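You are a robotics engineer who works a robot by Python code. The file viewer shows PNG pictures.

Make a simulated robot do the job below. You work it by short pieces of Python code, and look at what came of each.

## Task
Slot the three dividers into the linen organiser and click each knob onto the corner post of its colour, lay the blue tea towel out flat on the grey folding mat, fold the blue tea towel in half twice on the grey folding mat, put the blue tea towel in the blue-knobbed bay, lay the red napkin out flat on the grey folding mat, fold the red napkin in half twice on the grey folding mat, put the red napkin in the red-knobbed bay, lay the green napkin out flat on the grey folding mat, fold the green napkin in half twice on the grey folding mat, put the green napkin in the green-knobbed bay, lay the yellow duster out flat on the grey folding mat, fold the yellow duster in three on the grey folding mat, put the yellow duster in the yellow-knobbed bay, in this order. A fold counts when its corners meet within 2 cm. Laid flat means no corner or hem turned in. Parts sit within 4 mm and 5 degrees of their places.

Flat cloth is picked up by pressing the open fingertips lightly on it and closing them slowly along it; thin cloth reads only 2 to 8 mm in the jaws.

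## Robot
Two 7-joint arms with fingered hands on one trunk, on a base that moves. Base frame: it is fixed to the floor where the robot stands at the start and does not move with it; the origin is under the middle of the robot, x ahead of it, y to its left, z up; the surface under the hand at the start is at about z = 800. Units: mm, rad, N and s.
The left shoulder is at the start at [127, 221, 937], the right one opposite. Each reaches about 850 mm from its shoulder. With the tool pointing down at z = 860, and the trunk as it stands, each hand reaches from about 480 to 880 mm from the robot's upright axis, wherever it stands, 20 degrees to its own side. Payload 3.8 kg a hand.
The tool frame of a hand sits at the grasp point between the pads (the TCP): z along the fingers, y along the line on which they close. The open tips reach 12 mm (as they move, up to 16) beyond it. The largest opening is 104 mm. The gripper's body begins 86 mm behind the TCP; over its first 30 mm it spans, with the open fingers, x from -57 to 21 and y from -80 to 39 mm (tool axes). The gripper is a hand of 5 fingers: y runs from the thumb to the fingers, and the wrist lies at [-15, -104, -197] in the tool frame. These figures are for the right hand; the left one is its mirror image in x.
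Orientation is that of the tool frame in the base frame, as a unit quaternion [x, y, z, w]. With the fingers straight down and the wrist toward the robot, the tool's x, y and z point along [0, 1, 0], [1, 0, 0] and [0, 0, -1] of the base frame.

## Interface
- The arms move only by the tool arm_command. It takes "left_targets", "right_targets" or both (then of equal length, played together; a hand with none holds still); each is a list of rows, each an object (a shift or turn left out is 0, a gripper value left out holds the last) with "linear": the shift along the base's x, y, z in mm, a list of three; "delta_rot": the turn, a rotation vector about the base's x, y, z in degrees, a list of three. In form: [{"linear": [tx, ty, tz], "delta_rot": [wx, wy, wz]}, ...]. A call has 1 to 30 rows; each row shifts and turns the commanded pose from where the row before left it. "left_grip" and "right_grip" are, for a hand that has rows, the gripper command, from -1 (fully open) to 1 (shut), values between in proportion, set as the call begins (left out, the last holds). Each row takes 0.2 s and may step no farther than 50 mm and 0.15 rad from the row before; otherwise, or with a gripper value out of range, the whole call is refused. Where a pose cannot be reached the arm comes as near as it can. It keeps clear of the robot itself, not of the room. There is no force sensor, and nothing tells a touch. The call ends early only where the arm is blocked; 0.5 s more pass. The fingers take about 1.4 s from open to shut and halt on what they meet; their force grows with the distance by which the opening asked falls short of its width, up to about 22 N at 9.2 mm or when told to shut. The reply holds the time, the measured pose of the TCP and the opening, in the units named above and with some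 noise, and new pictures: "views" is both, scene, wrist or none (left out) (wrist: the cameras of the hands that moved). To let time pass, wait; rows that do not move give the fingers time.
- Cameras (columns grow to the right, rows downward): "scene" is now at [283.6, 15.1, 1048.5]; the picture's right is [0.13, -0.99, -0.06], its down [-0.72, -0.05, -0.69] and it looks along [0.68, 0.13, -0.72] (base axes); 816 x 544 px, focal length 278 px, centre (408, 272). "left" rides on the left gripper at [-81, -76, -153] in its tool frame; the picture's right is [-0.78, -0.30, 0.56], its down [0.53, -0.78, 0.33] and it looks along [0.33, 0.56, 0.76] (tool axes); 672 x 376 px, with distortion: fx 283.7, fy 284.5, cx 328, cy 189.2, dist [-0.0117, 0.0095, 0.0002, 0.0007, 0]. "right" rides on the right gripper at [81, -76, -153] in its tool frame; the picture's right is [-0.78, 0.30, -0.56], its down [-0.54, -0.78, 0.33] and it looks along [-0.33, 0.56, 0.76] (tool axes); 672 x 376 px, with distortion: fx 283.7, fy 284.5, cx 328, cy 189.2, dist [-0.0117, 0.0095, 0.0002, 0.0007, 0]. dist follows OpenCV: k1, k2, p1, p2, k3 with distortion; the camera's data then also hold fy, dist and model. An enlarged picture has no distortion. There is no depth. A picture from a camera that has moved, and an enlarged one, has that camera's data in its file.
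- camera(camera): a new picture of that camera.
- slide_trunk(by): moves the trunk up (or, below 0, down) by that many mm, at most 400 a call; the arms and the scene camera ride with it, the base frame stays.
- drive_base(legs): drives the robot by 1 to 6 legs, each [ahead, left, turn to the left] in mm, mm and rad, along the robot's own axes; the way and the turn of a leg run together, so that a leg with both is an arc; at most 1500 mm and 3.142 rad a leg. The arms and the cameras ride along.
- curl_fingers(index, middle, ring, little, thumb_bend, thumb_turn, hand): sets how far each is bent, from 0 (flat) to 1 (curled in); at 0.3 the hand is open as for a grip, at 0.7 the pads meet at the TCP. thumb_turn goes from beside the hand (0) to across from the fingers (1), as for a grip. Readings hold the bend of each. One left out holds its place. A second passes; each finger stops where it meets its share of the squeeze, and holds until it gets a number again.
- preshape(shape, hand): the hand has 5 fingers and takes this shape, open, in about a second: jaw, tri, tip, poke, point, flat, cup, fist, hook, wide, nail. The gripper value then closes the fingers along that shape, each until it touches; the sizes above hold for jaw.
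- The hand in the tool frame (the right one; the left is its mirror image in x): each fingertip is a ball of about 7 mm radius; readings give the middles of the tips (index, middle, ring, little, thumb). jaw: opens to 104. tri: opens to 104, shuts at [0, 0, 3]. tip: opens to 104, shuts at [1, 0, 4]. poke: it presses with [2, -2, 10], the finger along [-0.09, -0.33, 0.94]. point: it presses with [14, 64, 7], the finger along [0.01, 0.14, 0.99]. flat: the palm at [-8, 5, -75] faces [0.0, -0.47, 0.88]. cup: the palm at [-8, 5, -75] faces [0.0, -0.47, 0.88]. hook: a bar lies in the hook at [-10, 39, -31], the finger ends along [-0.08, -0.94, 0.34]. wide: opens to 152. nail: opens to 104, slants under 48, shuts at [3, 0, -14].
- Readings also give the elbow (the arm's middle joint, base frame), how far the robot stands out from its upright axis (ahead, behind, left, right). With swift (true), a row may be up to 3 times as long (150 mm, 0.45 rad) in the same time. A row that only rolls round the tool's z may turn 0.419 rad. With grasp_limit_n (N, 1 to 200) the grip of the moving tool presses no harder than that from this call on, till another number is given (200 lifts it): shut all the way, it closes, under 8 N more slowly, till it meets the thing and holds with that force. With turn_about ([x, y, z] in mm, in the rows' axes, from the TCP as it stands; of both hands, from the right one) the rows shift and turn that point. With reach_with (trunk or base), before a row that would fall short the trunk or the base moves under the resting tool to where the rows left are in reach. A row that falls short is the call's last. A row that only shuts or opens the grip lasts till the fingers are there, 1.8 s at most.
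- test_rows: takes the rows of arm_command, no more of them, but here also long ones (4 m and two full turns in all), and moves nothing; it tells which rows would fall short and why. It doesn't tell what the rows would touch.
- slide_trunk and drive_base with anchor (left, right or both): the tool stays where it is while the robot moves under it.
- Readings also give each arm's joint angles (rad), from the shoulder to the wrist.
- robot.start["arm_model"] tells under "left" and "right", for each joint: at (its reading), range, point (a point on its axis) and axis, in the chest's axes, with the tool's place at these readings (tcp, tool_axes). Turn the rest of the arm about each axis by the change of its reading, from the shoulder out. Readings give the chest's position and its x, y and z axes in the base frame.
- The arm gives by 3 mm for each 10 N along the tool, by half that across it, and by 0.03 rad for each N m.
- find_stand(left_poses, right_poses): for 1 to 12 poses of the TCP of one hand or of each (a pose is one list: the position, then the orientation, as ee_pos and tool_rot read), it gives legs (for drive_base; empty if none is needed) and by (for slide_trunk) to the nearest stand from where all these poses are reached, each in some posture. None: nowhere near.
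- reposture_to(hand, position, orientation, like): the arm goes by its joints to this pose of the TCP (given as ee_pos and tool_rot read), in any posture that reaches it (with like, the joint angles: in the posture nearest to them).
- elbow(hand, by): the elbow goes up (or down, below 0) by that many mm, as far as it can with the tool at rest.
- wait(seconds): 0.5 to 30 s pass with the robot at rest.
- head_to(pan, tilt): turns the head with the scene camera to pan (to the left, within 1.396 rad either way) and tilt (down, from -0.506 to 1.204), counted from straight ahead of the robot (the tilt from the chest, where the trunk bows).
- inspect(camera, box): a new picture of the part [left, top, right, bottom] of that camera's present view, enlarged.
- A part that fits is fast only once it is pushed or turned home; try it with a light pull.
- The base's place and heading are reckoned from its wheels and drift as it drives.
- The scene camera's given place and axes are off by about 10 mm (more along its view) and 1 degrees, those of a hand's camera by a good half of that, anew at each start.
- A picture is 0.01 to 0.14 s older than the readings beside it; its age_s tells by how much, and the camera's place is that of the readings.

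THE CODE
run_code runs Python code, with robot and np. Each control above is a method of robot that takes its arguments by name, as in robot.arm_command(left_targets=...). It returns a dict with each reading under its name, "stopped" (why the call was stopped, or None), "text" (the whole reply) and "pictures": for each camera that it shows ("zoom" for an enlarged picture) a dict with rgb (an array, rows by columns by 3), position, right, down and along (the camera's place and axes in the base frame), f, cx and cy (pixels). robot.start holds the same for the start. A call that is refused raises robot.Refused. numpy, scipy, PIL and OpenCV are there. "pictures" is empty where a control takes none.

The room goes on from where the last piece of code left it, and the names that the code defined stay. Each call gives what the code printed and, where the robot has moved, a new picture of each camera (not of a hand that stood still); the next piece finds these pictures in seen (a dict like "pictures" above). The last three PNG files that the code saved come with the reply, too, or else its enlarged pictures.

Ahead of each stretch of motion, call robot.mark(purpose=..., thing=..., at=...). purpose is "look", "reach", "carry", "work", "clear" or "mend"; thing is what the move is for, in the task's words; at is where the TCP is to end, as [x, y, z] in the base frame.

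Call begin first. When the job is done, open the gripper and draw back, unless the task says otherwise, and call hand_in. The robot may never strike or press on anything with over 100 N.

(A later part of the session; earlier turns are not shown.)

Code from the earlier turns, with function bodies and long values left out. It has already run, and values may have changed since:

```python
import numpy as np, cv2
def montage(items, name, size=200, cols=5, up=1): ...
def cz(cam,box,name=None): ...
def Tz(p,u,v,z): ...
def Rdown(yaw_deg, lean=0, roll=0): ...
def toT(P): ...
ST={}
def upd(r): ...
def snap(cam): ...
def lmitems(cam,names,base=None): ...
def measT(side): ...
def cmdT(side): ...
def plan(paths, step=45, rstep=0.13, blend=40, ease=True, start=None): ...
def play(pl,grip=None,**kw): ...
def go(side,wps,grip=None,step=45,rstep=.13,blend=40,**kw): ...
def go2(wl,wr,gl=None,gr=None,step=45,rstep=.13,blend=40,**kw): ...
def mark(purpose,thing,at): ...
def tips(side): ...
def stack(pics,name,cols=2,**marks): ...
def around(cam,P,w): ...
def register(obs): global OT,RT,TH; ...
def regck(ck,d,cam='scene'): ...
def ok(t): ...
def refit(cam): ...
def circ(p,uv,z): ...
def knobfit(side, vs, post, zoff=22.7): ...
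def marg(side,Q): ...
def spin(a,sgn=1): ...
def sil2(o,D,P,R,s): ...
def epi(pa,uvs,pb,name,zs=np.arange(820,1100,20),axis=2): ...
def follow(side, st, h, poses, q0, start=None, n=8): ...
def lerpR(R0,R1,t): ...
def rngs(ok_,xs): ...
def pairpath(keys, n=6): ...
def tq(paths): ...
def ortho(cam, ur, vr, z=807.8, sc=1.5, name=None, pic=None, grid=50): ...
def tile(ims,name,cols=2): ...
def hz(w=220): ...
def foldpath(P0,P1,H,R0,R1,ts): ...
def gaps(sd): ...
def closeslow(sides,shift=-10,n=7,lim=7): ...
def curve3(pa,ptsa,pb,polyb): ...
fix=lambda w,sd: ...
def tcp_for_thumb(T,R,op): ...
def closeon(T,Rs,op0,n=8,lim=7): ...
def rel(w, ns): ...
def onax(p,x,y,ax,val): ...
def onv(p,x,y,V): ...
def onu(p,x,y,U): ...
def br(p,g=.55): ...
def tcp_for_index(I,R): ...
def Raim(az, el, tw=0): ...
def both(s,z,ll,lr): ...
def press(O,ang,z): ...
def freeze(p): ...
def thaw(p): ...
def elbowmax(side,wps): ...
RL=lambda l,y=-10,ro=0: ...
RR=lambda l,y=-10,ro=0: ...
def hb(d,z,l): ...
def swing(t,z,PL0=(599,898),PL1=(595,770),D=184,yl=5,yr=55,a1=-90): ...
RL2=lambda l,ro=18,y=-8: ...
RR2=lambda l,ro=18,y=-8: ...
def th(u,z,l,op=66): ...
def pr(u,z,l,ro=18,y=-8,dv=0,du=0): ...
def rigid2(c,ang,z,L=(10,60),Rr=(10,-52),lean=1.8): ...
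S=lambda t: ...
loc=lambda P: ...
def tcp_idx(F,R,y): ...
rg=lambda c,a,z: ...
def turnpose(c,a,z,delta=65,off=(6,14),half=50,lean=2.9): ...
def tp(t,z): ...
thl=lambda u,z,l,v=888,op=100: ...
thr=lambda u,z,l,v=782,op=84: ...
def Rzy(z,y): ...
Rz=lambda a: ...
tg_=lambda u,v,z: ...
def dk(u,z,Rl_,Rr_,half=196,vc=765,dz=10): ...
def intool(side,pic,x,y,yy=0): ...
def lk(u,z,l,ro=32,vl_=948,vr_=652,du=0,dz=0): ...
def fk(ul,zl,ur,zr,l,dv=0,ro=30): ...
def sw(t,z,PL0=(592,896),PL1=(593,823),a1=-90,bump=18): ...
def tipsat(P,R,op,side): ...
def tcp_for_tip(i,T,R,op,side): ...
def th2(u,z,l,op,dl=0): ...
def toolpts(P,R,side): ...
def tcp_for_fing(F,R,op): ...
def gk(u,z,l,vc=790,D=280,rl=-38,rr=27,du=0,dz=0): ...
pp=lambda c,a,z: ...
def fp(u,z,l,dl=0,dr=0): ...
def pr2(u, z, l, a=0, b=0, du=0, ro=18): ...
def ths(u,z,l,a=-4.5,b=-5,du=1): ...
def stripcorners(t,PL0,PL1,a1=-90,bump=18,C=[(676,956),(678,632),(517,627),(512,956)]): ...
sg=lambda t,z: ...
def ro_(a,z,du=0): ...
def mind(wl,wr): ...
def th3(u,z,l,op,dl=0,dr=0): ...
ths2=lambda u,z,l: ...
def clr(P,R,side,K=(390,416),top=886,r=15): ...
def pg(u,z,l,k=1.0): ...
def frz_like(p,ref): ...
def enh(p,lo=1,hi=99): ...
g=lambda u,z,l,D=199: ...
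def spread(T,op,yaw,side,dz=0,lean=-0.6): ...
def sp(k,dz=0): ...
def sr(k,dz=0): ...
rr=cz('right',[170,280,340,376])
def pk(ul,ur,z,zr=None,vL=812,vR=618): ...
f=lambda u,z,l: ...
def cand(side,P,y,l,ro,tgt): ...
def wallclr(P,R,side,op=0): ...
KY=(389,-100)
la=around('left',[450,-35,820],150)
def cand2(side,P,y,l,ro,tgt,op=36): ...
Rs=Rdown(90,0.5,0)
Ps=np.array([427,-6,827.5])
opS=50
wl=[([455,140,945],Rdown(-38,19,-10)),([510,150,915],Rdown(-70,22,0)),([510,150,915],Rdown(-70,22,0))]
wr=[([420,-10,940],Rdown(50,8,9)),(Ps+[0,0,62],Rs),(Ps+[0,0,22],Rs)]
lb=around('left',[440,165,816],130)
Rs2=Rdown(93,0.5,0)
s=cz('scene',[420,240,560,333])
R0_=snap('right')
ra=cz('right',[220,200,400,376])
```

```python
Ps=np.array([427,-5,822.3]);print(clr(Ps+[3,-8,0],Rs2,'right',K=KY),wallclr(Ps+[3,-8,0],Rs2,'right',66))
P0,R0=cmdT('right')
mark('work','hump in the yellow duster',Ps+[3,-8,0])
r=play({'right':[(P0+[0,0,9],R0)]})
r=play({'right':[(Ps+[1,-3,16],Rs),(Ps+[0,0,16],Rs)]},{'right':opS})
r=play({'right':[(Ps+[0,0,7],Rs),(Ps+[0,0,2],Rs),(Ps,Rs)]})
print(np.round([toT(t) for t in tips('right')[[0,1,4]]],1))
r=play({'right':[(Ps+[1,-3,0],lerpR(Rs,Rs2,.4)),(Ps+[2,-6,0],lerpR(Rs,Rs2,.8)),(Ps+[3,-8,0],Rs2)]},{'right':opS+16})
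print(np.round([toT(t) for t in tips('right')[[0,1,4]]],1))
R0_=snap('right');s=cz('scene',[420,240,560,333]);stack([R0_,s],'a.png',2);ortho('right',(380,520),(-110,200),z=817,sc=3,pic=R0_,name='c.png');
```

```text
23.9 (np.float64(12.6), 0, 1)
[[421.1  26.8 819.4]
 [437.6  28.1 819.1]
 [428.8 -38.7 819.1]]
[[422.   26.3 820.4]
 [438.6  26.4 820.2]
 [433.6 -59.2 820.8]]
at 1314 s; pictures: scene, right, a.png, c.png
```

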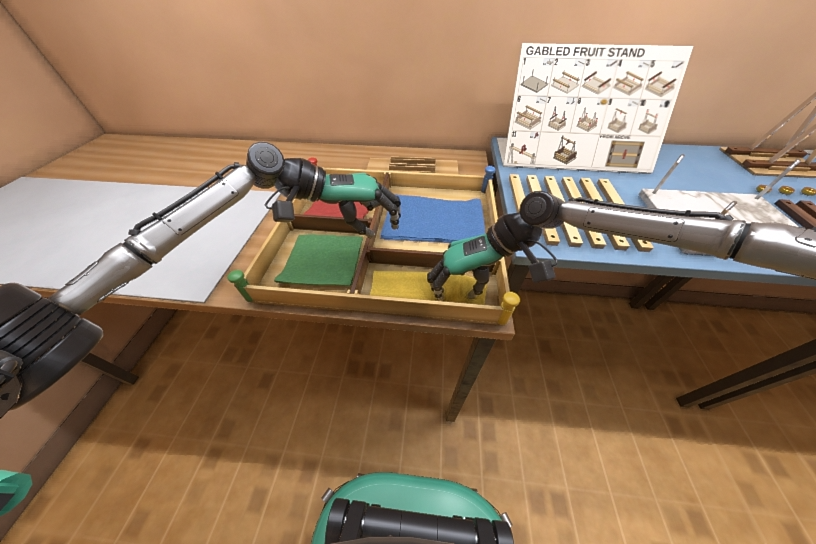

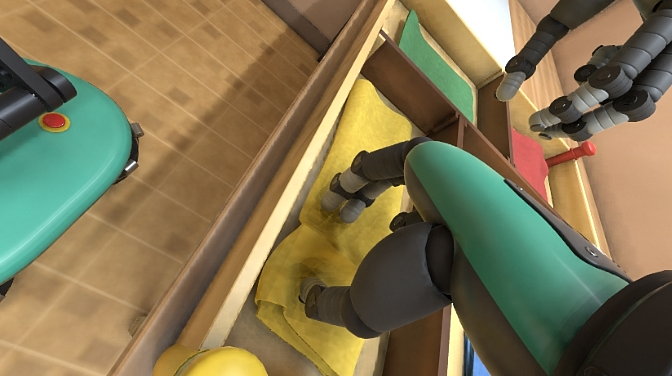

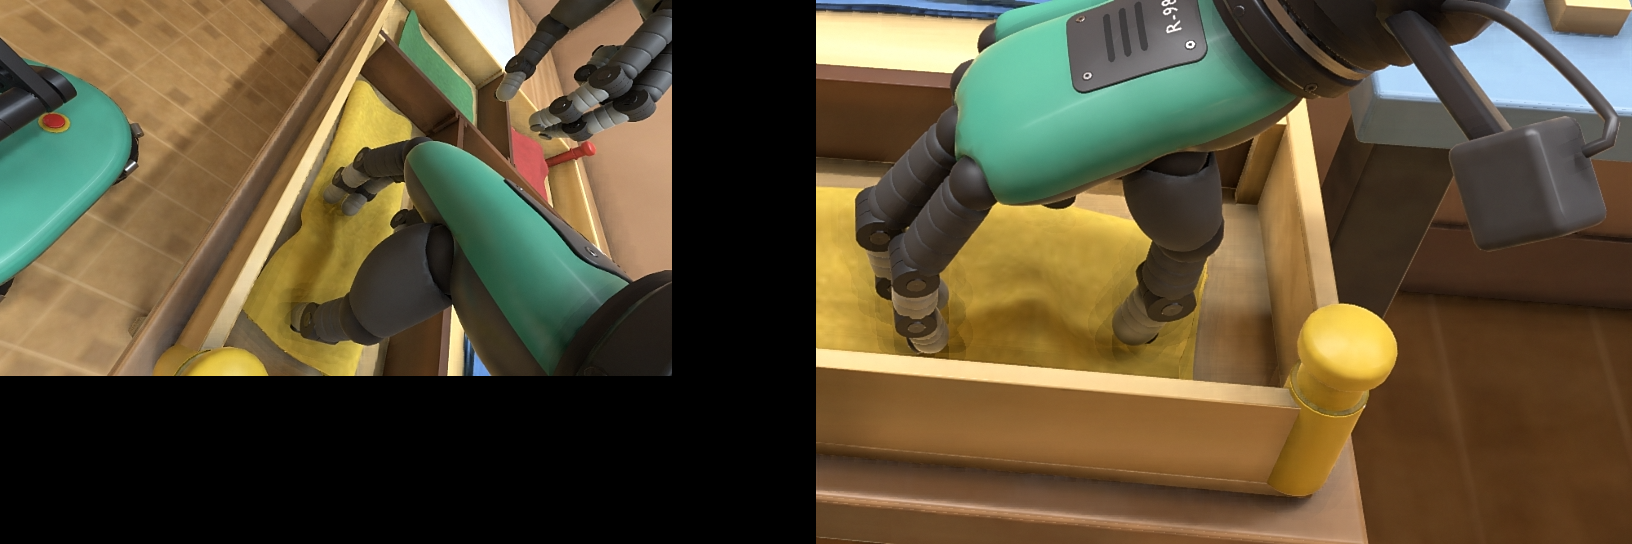

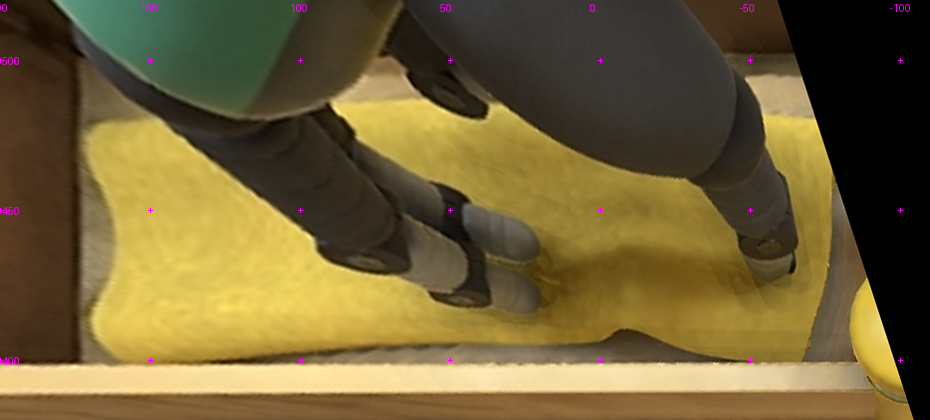

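```python
rr=robot.camera(camera='right');upd(rr);print(rr['right_opening'],np.round(rr['right_fingertips']),cmdT('right')[0],measT('right')[0])
print(np.round([toT(t) for t in tips('right')[[0,1,4]]],1))
R0_=snap('right');ra=cz('right',[220,200,400,376]);s=cz('scene',[420,240,560,333]);la=around('left',[440,-30,820],130);stack([br(ra,.8),s,R0_,la],'a.png',2)
ortho('right',(380,520),(-110,200),z=817,sc=3,pic=R0_,name='c.png');
```

```text
Traceback (most recent call last):
  File "code604", line 1, in <module>
    rr=robot.camera(camera='right');upd(rr);print(rr['right_opening'],np.round(rr['right_fingertips']),cmdT('right')[0],measT('right')[0])
                                                  ~~^^^^^^^^^^^^^^^^^
KeyError: 'right_opening'
at 1314 s; pictures: none, as the robot has not moved
```

```python
print(ST['right_opening'],cmdT('right')[0],measT('right')[0])
R0_=snap('right');ra=cz('right',[220,200,400,376]);s=cz('scene',[420,240,560,333]);la=around('left',[440,-30,820],130);stack([br(ra,.8),s,R0_,la],'a.png',2)
ortho('right',(380,520),(-110,200),z=817,sc=3,pic=R0_,name='c.png');
print([l for l in r['text'].split('\n') if 'right' in l][:8])
```

```text
70.8 [430.  -13.  822.3] [431.68 -13.8  823.8 ]
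['right_ee_pos: [406.4, -126.4, 823.8]', 'right_tool_rot: [0.125, 0.992, 0.005, -0.002]', 'right_opening: 70.8', 'right_shape: tri', 'right_bend: [0.45, 0.45, 0.95, 0.96, 0.41, 0.99]', 'right_fingertips: [[7.5, 40.5, 3.8], [-9.1, 39.7, 3.9], [-24.6, -7.6, -54.8], [-36.5, -8.9, -61.1], [0.5, -45.5, 2.6]]', 'right_joint angles: [1.621, 0.658, -1.831, 1.538, 2.094, -0.827, -1.026]', 'right_elbow: [121.9, -382.5, 1125.5]']
at 1314 s; pictures: a.png, c.png
```

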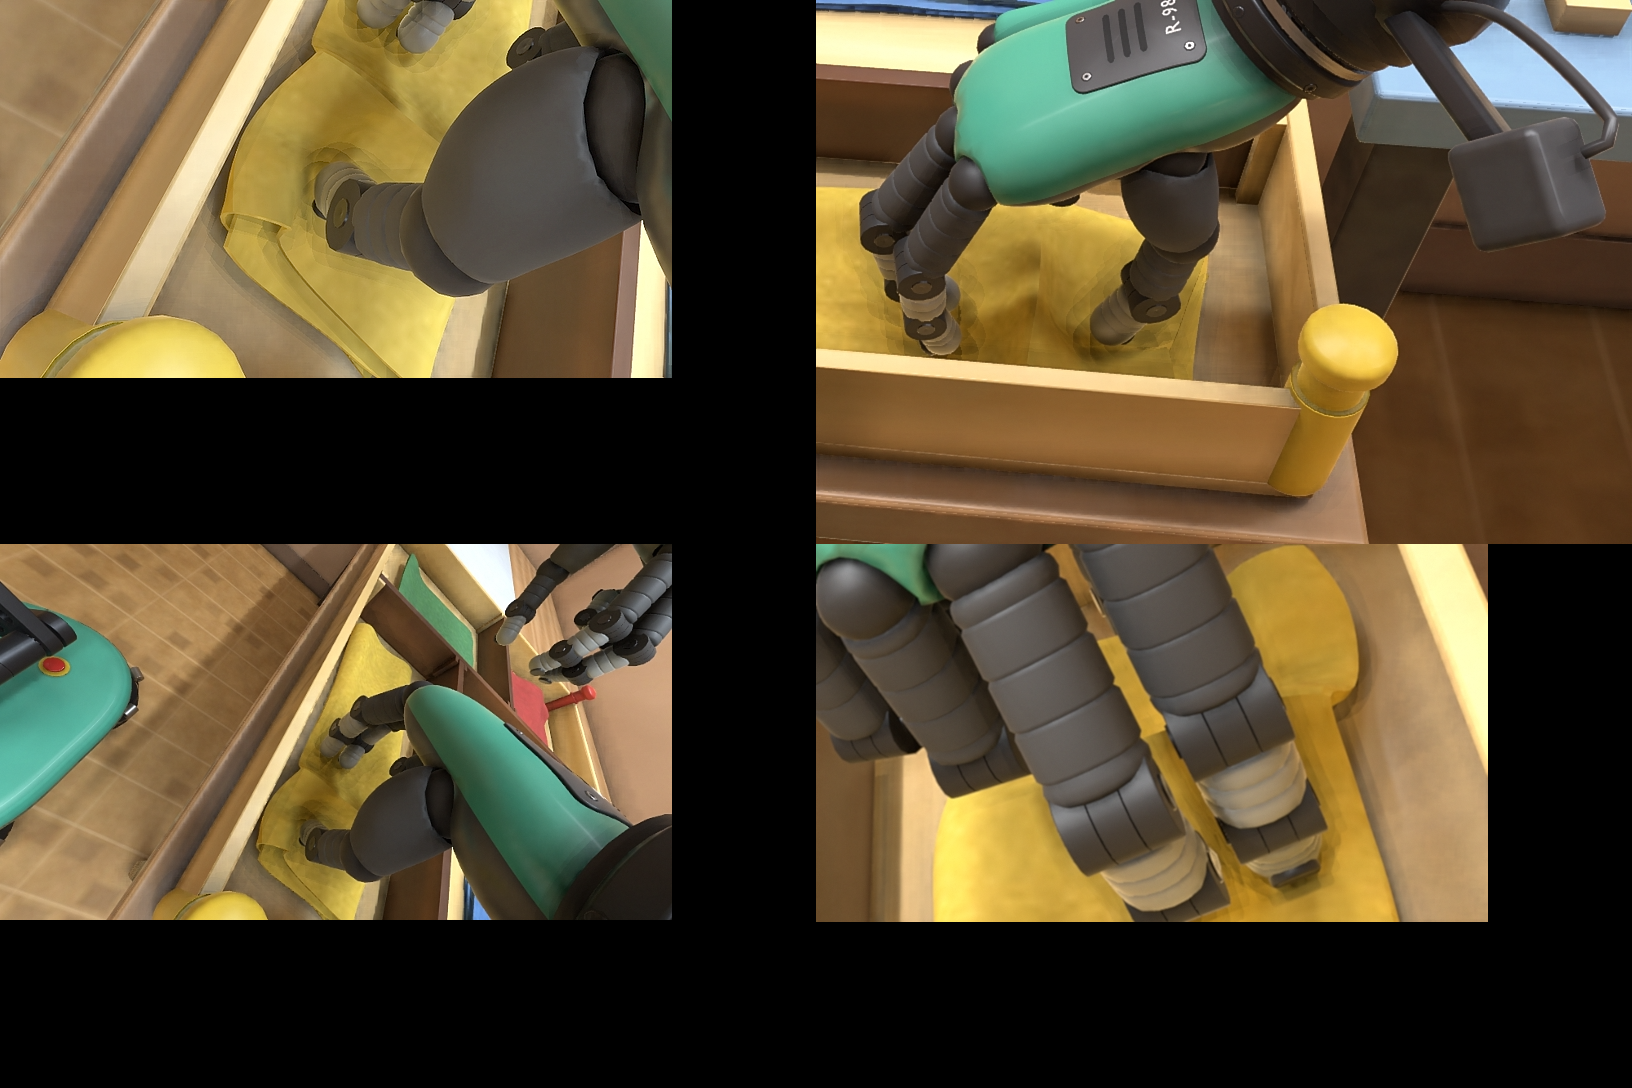

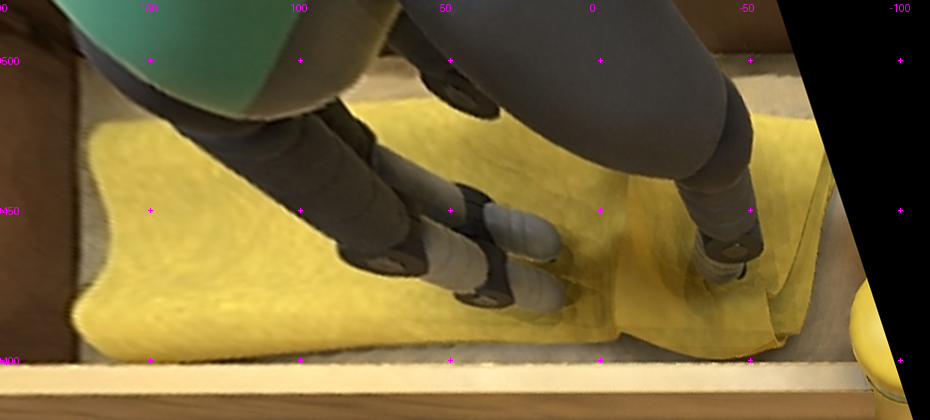

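```python
P0,R0=cmdT('right')
mark('mend','pleat in the yellow duster',P0+[0,0,45])
W=[(P0,R0),(P0+[0,-1,0],R0),(P0+[0,-1,3],R0),(P0+[0,0,14],R0),(P0+[2,1,30],R0),(P0+[5,2,45],R0)]
r=play({'right':W},{'right':72})
print(np.round([toT(t) for t in tips('right')[[0,1,4]]],1))
R0_=snap('right');ra=around('right',[435,-35,818],220);s=cz('scene',[420,240,560,333]);la=around('left',[440,-30,820],130);stack([br(ra,.8),s,R0_,la],'a.png',2)
ortho('right',(380,520),(-110,200),z=817,sc=3,pic=R0_,name='c.png');
```

```text
[[424.1  30.5 862.3]
 [442.2  31.8 862.1]
 [437.8 -55.1 863. ]]
at 1316 s; pictures: scene, right, a.png, c.png
```

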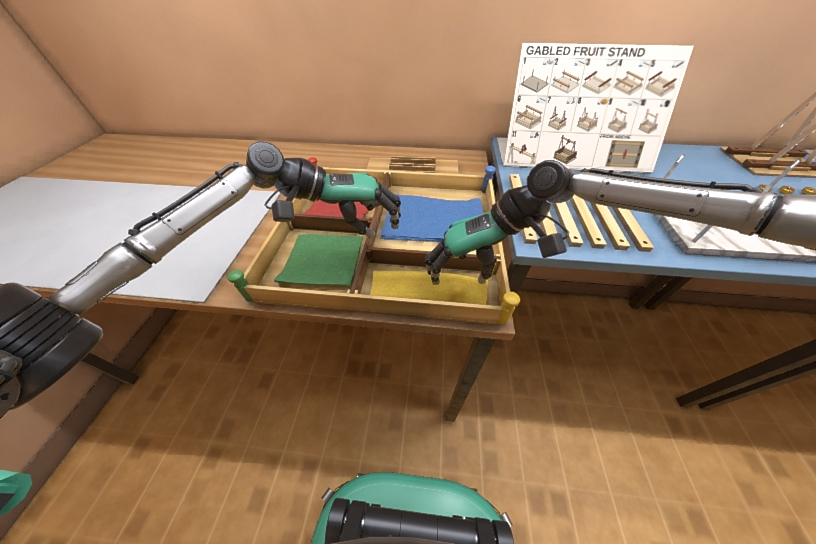

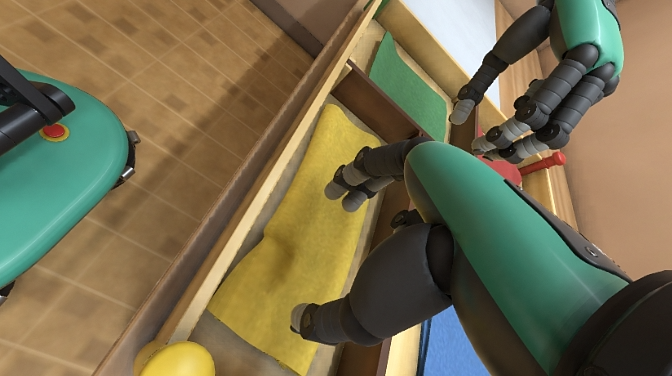

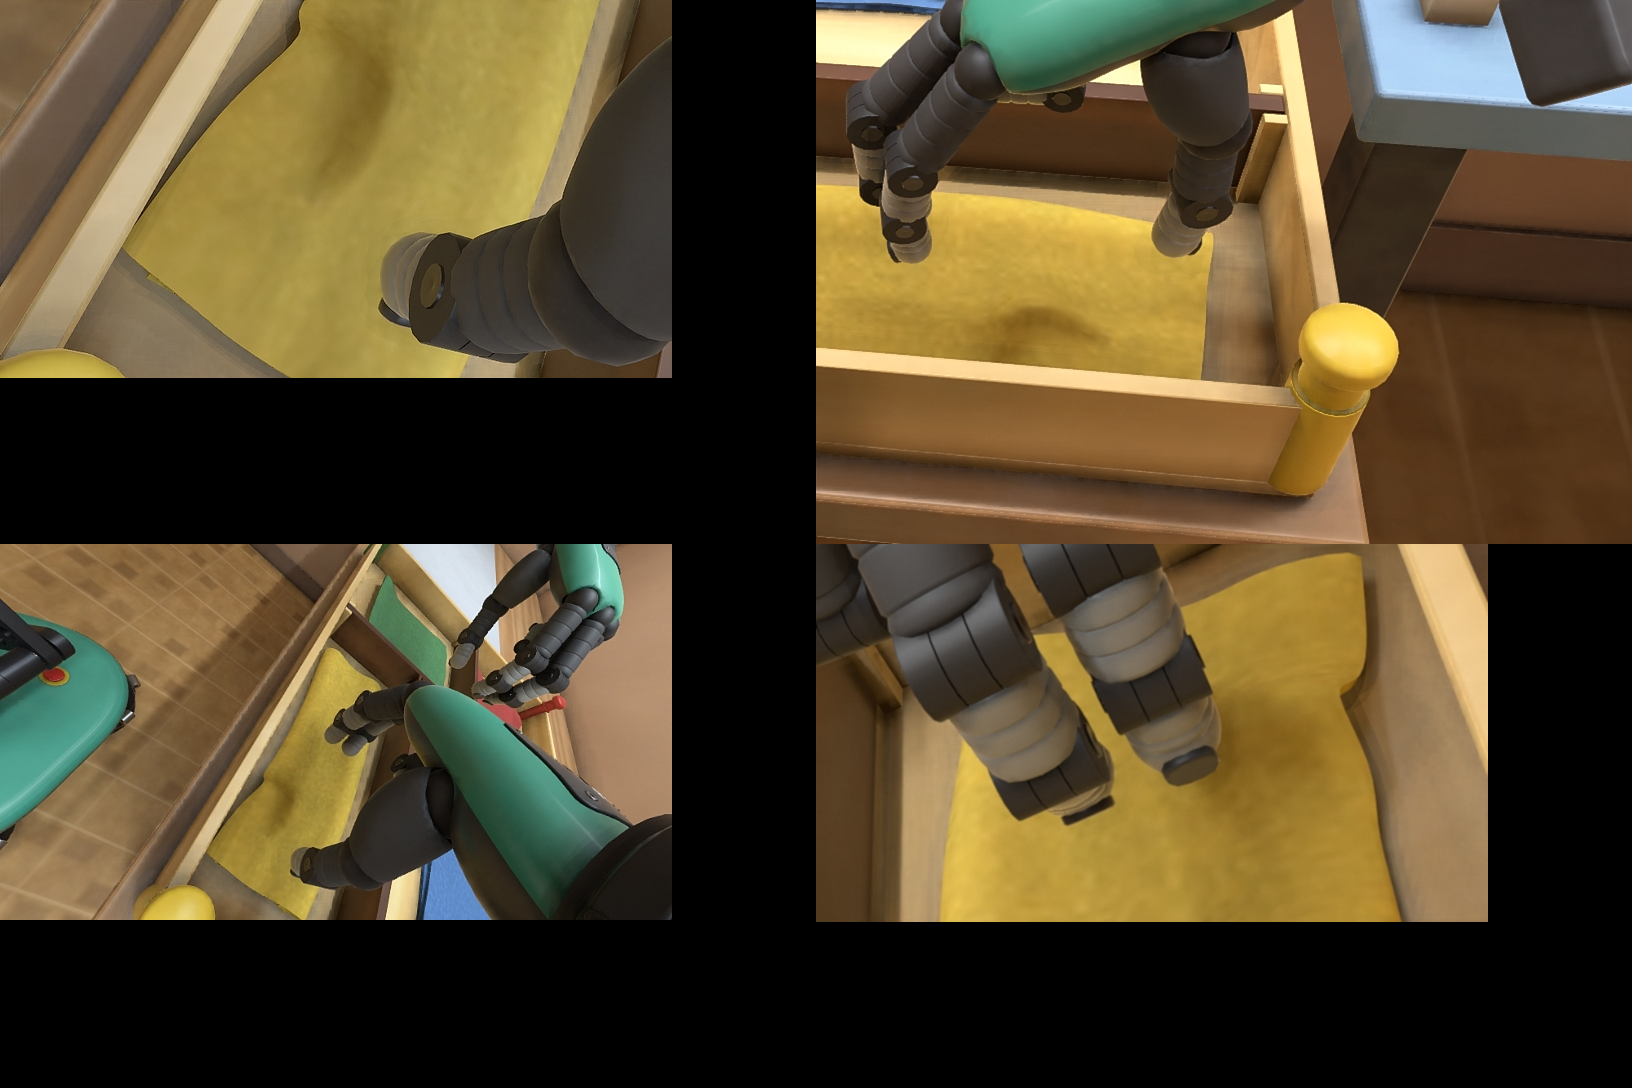

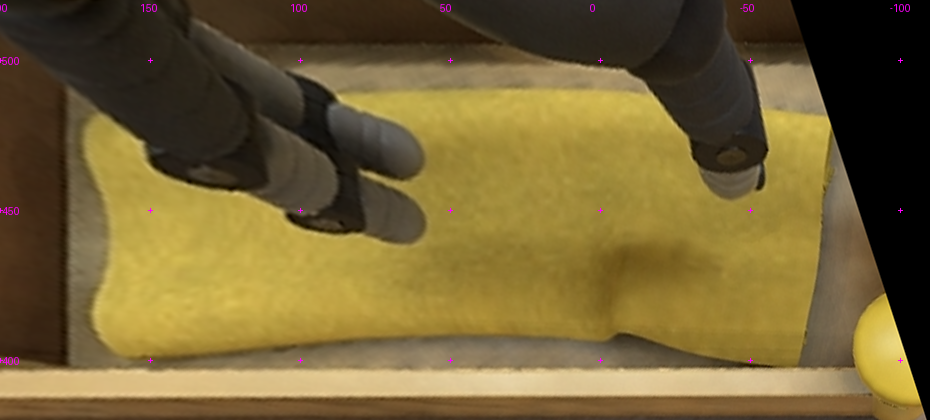

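```python
W=[([455,-22,905],Rdown(91,10,0)),([500,-48,928],Rdown(88,26,0))]
print(tq({'right':W}),[float(clr(*w,'right',K=KY)) for w in W])
mark('look','yellow duster',W[-1][0])
r=go('right',W,step=25,rstep=.11,blend=20)
ra=around('right',[436,-72,816],170);lb=around('left',[436,165,816],170);stack([br(lb,.75),br(ra,.75)],'a.png',2)
ortho('scene',(370,850),(-120,440),z=820,sc=1.6,name='c.png');
```

```text
every row is in reach [59.7, 94.2]
at 1318 s; pictures: scene, right, a.png, c.png
```

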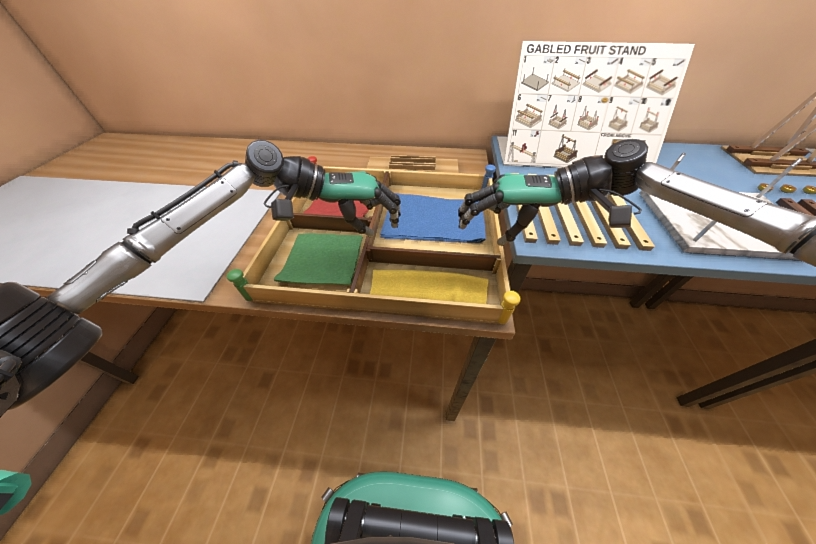

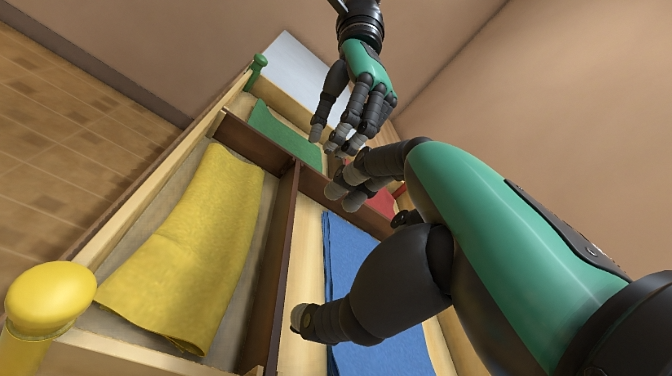

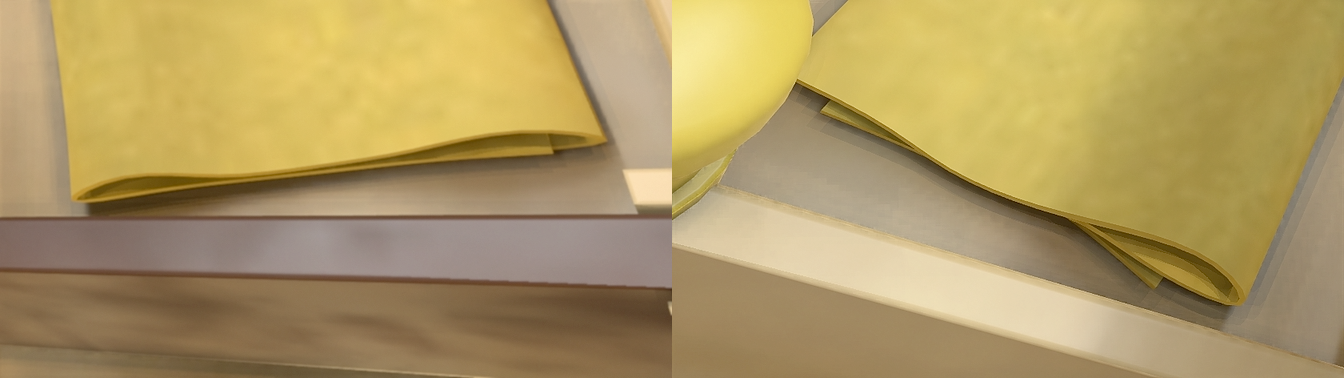

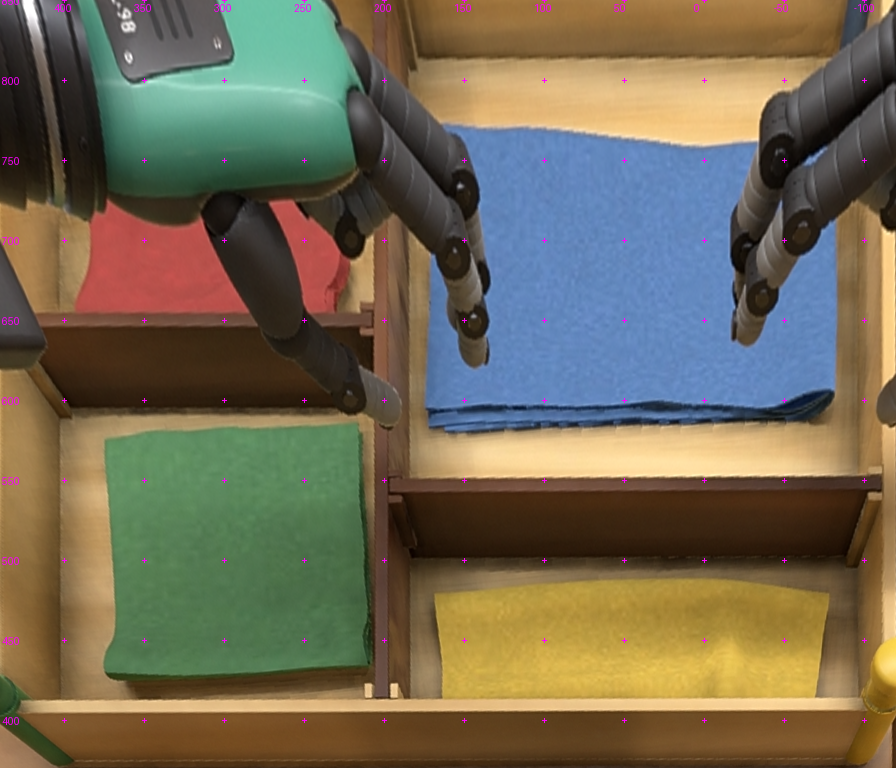

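```python
a2,inn,bot,r1=Tz(ra,124,78,818),Tz(ra,149,112,815),Tz(ra,483,289,813.5),Tz(ra,570,298,819)
print('R',a2,inn,bot,r1,np.linalg.norm(a2-inn),np.linalg.norm(bot-r1))
a2,inn,r1=Tz(lb,607,141,817),Tz(lb,553,153,815),Tz(lb,73,199,819)
print('L',a2,inn,r1,np.linalg.norm(a2-inn))
lz=cz('left',[425,295,485,329]);stack([br(lz,.6)],'a.png',1)
```

```text
R [399.43 -66.83 818.  ] [405.2  -69.02 815.  ] [465.48 -78.75 813.5 ] [479.   -78.55 819.  ] 6.86576032948179 14.596574036861016
L [398.83 158.73 817.  ] [405.9  159.48 815.  ] [479.59 166.97 819.  ] 7.391592102213725
at 1318 s; pictures: a.png
```

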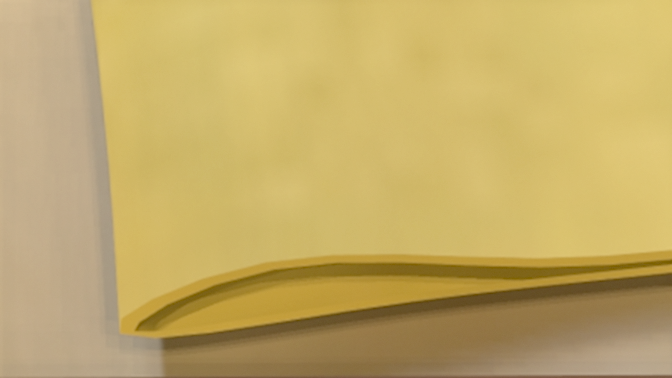

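```python
rz=around('right',[440,165,820],90);stack([br(rz,.7)],'a.png',1)
a=rz['rgb'].astype(int);m=(a[...,0]>a[...,2]*1.9)&(a[...,1]>a[...,2]*1.7)&(a[...,0]>90)
from scipy import ndimage as ni
lab,n=ni.label(ni.binary_opening(m,iterations=2));k=np.argmax(np.bincount(lab.ravel())[1:])+1;mm=lab==k
poly=[(x,np.argmax(mm[:,x])) for x in range(0,672,8) if mm[:,x].any()];print(poly[::3])
sz=cz('scene',[355,262,405,295]);stack([sz],'b.png',1)
```

```text
[(0, np.int64(324)), (24, np.int64(273)), (48, np.int64(222)), (72, np.int64(172)), (96, np.int64(126)), (120, np.int64(91)), (144, np.int64(87)), (168, np.int64(88)), (192, np.int64(96)), (216, np.int64(110)), (240, np.int64(133)), (264, np.int64(158)), (288, np.int64(179)), (312, np.int64(196)), (336, np.int64(210)), (360, np.int64(223)), (384, np.int64(234)), (408, np.int64(241)), (432, np.int64(247)), (456, np.int64(254)), (480, np.int64(265)), (504, np.int64(281)), (528, np.int64(312))]
at 1318 s; pictures: a.png, b.png
```

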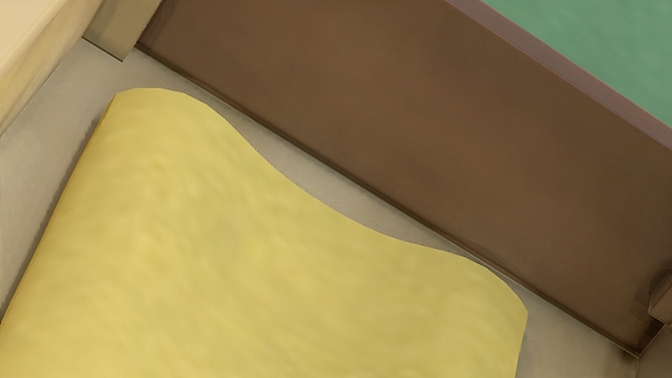

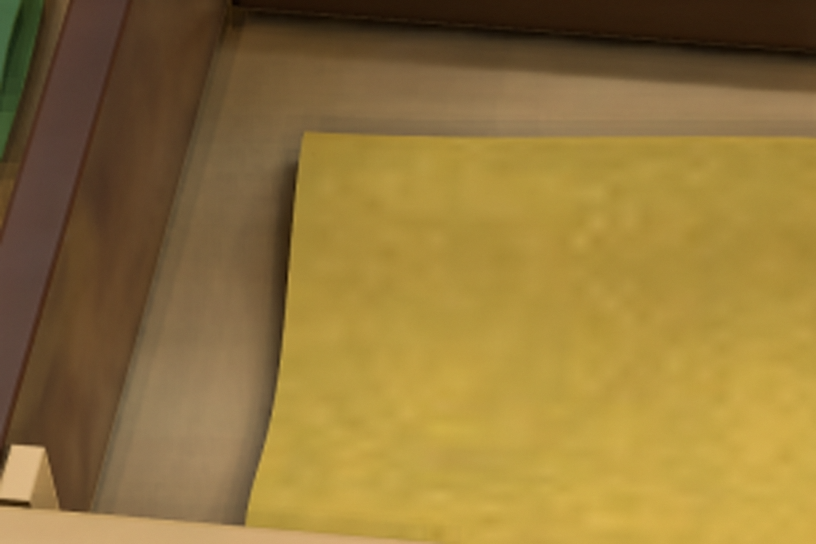

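```python
P=[(112,97)]+[(x,int(y)) for x,y in poly if 120<=x<=528]
h=curve3(lb,[(605,139),(570,131),(530,130),(480,136),(430,146),(370,157),(300,167),(240,174),(180,173),(135,173),(100,183),(75,197)],rz,P)
```

```text
(605, 139) [  0. 112.  97.] [399.2 158.3 816.7]
(570, 131) [  0. 141.  87.] [402.5 158.8 821.2]
(530, 130) [  0. 173.  89.] [407.1 159.5 823.9]
(480, 136) [  0. 210. 105.] [413.4 160.3 824.5]
(430, 146) [  0. 242. 135.] [420.5 160.8 822.4]
(370, 157) [  0. 282. 173.] [429.6 161.1 819.7]
(300, 167) [  0. 334. 209.] [440.5 162.  818.5]
(240, 174) [  0. 382. 233.] [450.  163.  818.7]
(180, 173) [  0. 434. 247.] [459.  163.7 821.6]
(135, 173) [  0. 473. 262.] [466.3 164.1 823.1]
(100, 183) [  0. 503. 280.] [473.  165.4 822.3]
(75, 197) [  0. 523. 304.] [479.  166.7 819.3]
at 1318 s; pictures: none, as the robot has not moved
```

```python
wl=[([490,175,985],Rdown(-52,20,-3)),([385,290,1070],Rdown(-12,14,-8))];wr=[([480,-85,995],Rdown(66,22,3)),([385,-230,1070],Rdown(14,14,8))]
print(tq({'left':wl,'right':wr}))
mark('clear','linen organiser',wl[-1][0])
r=go2(wl,wr,gl=104,gr=104,step=35,rstep=.12,blend=40)
print(ST['left_opening'],ST['right_opening'],measT('left')[0],measT('right')[0])
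s=cz('scene',[215,135,545,355]);stack([s],'a.png',1)
ck=montage(lmitems('scene',[('gk',[390,410,875]),('yk',[390,-100,875]),('rk',[830,410,875]),('bk',[830,-100,875])]),'m_s.png',size=300,cols=4)
```

```text
every row is in reach
97.2 97.1 [ 386.85  289.31 1066.7 ] [ 386.12 -231.2  1070.6 ]
at 1322 s; pictures: scene, right, left, a.png, m_s.png
```

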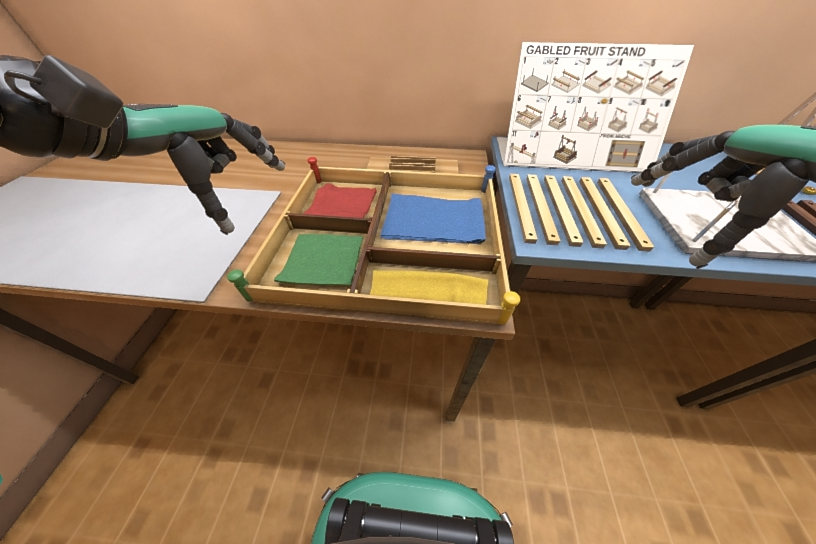

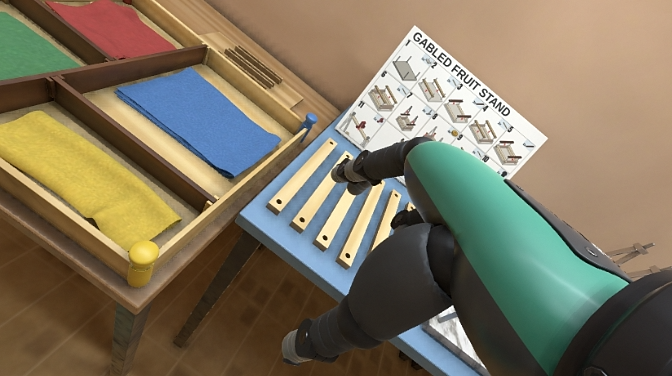

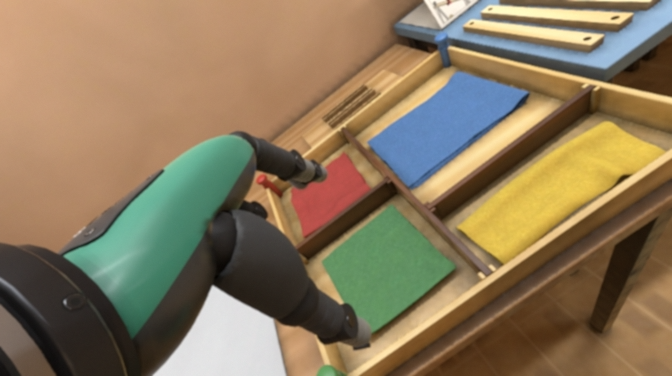

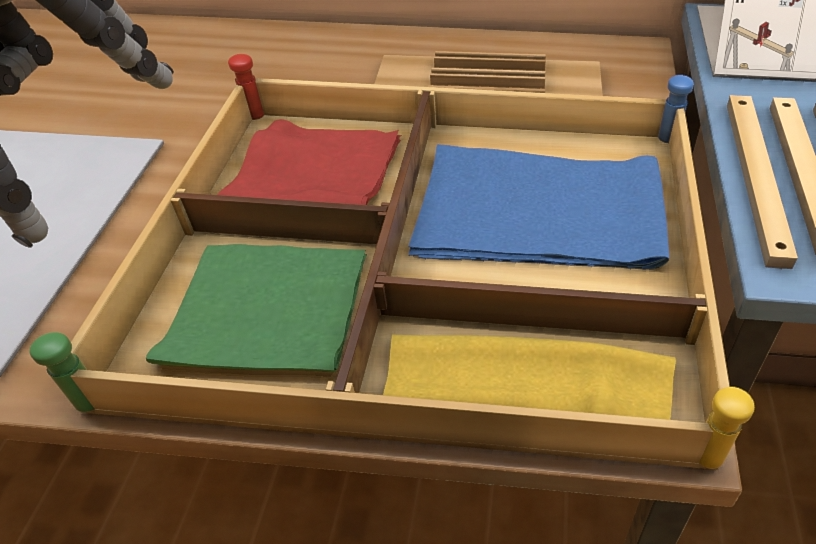

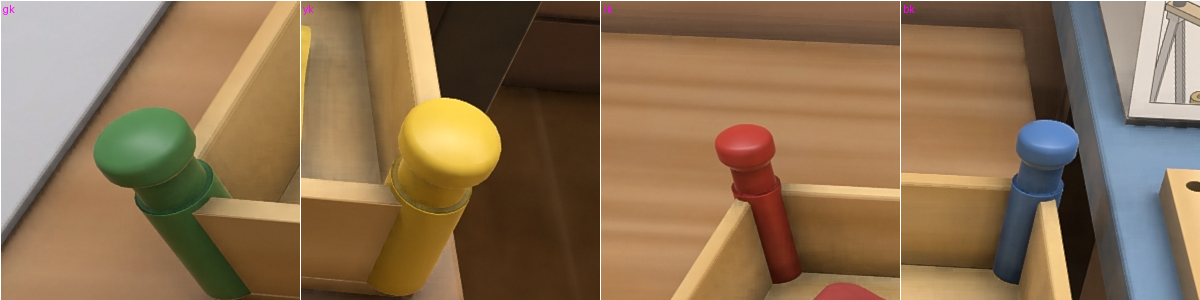

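Request:
hand_in()

```text
Handed in.
```

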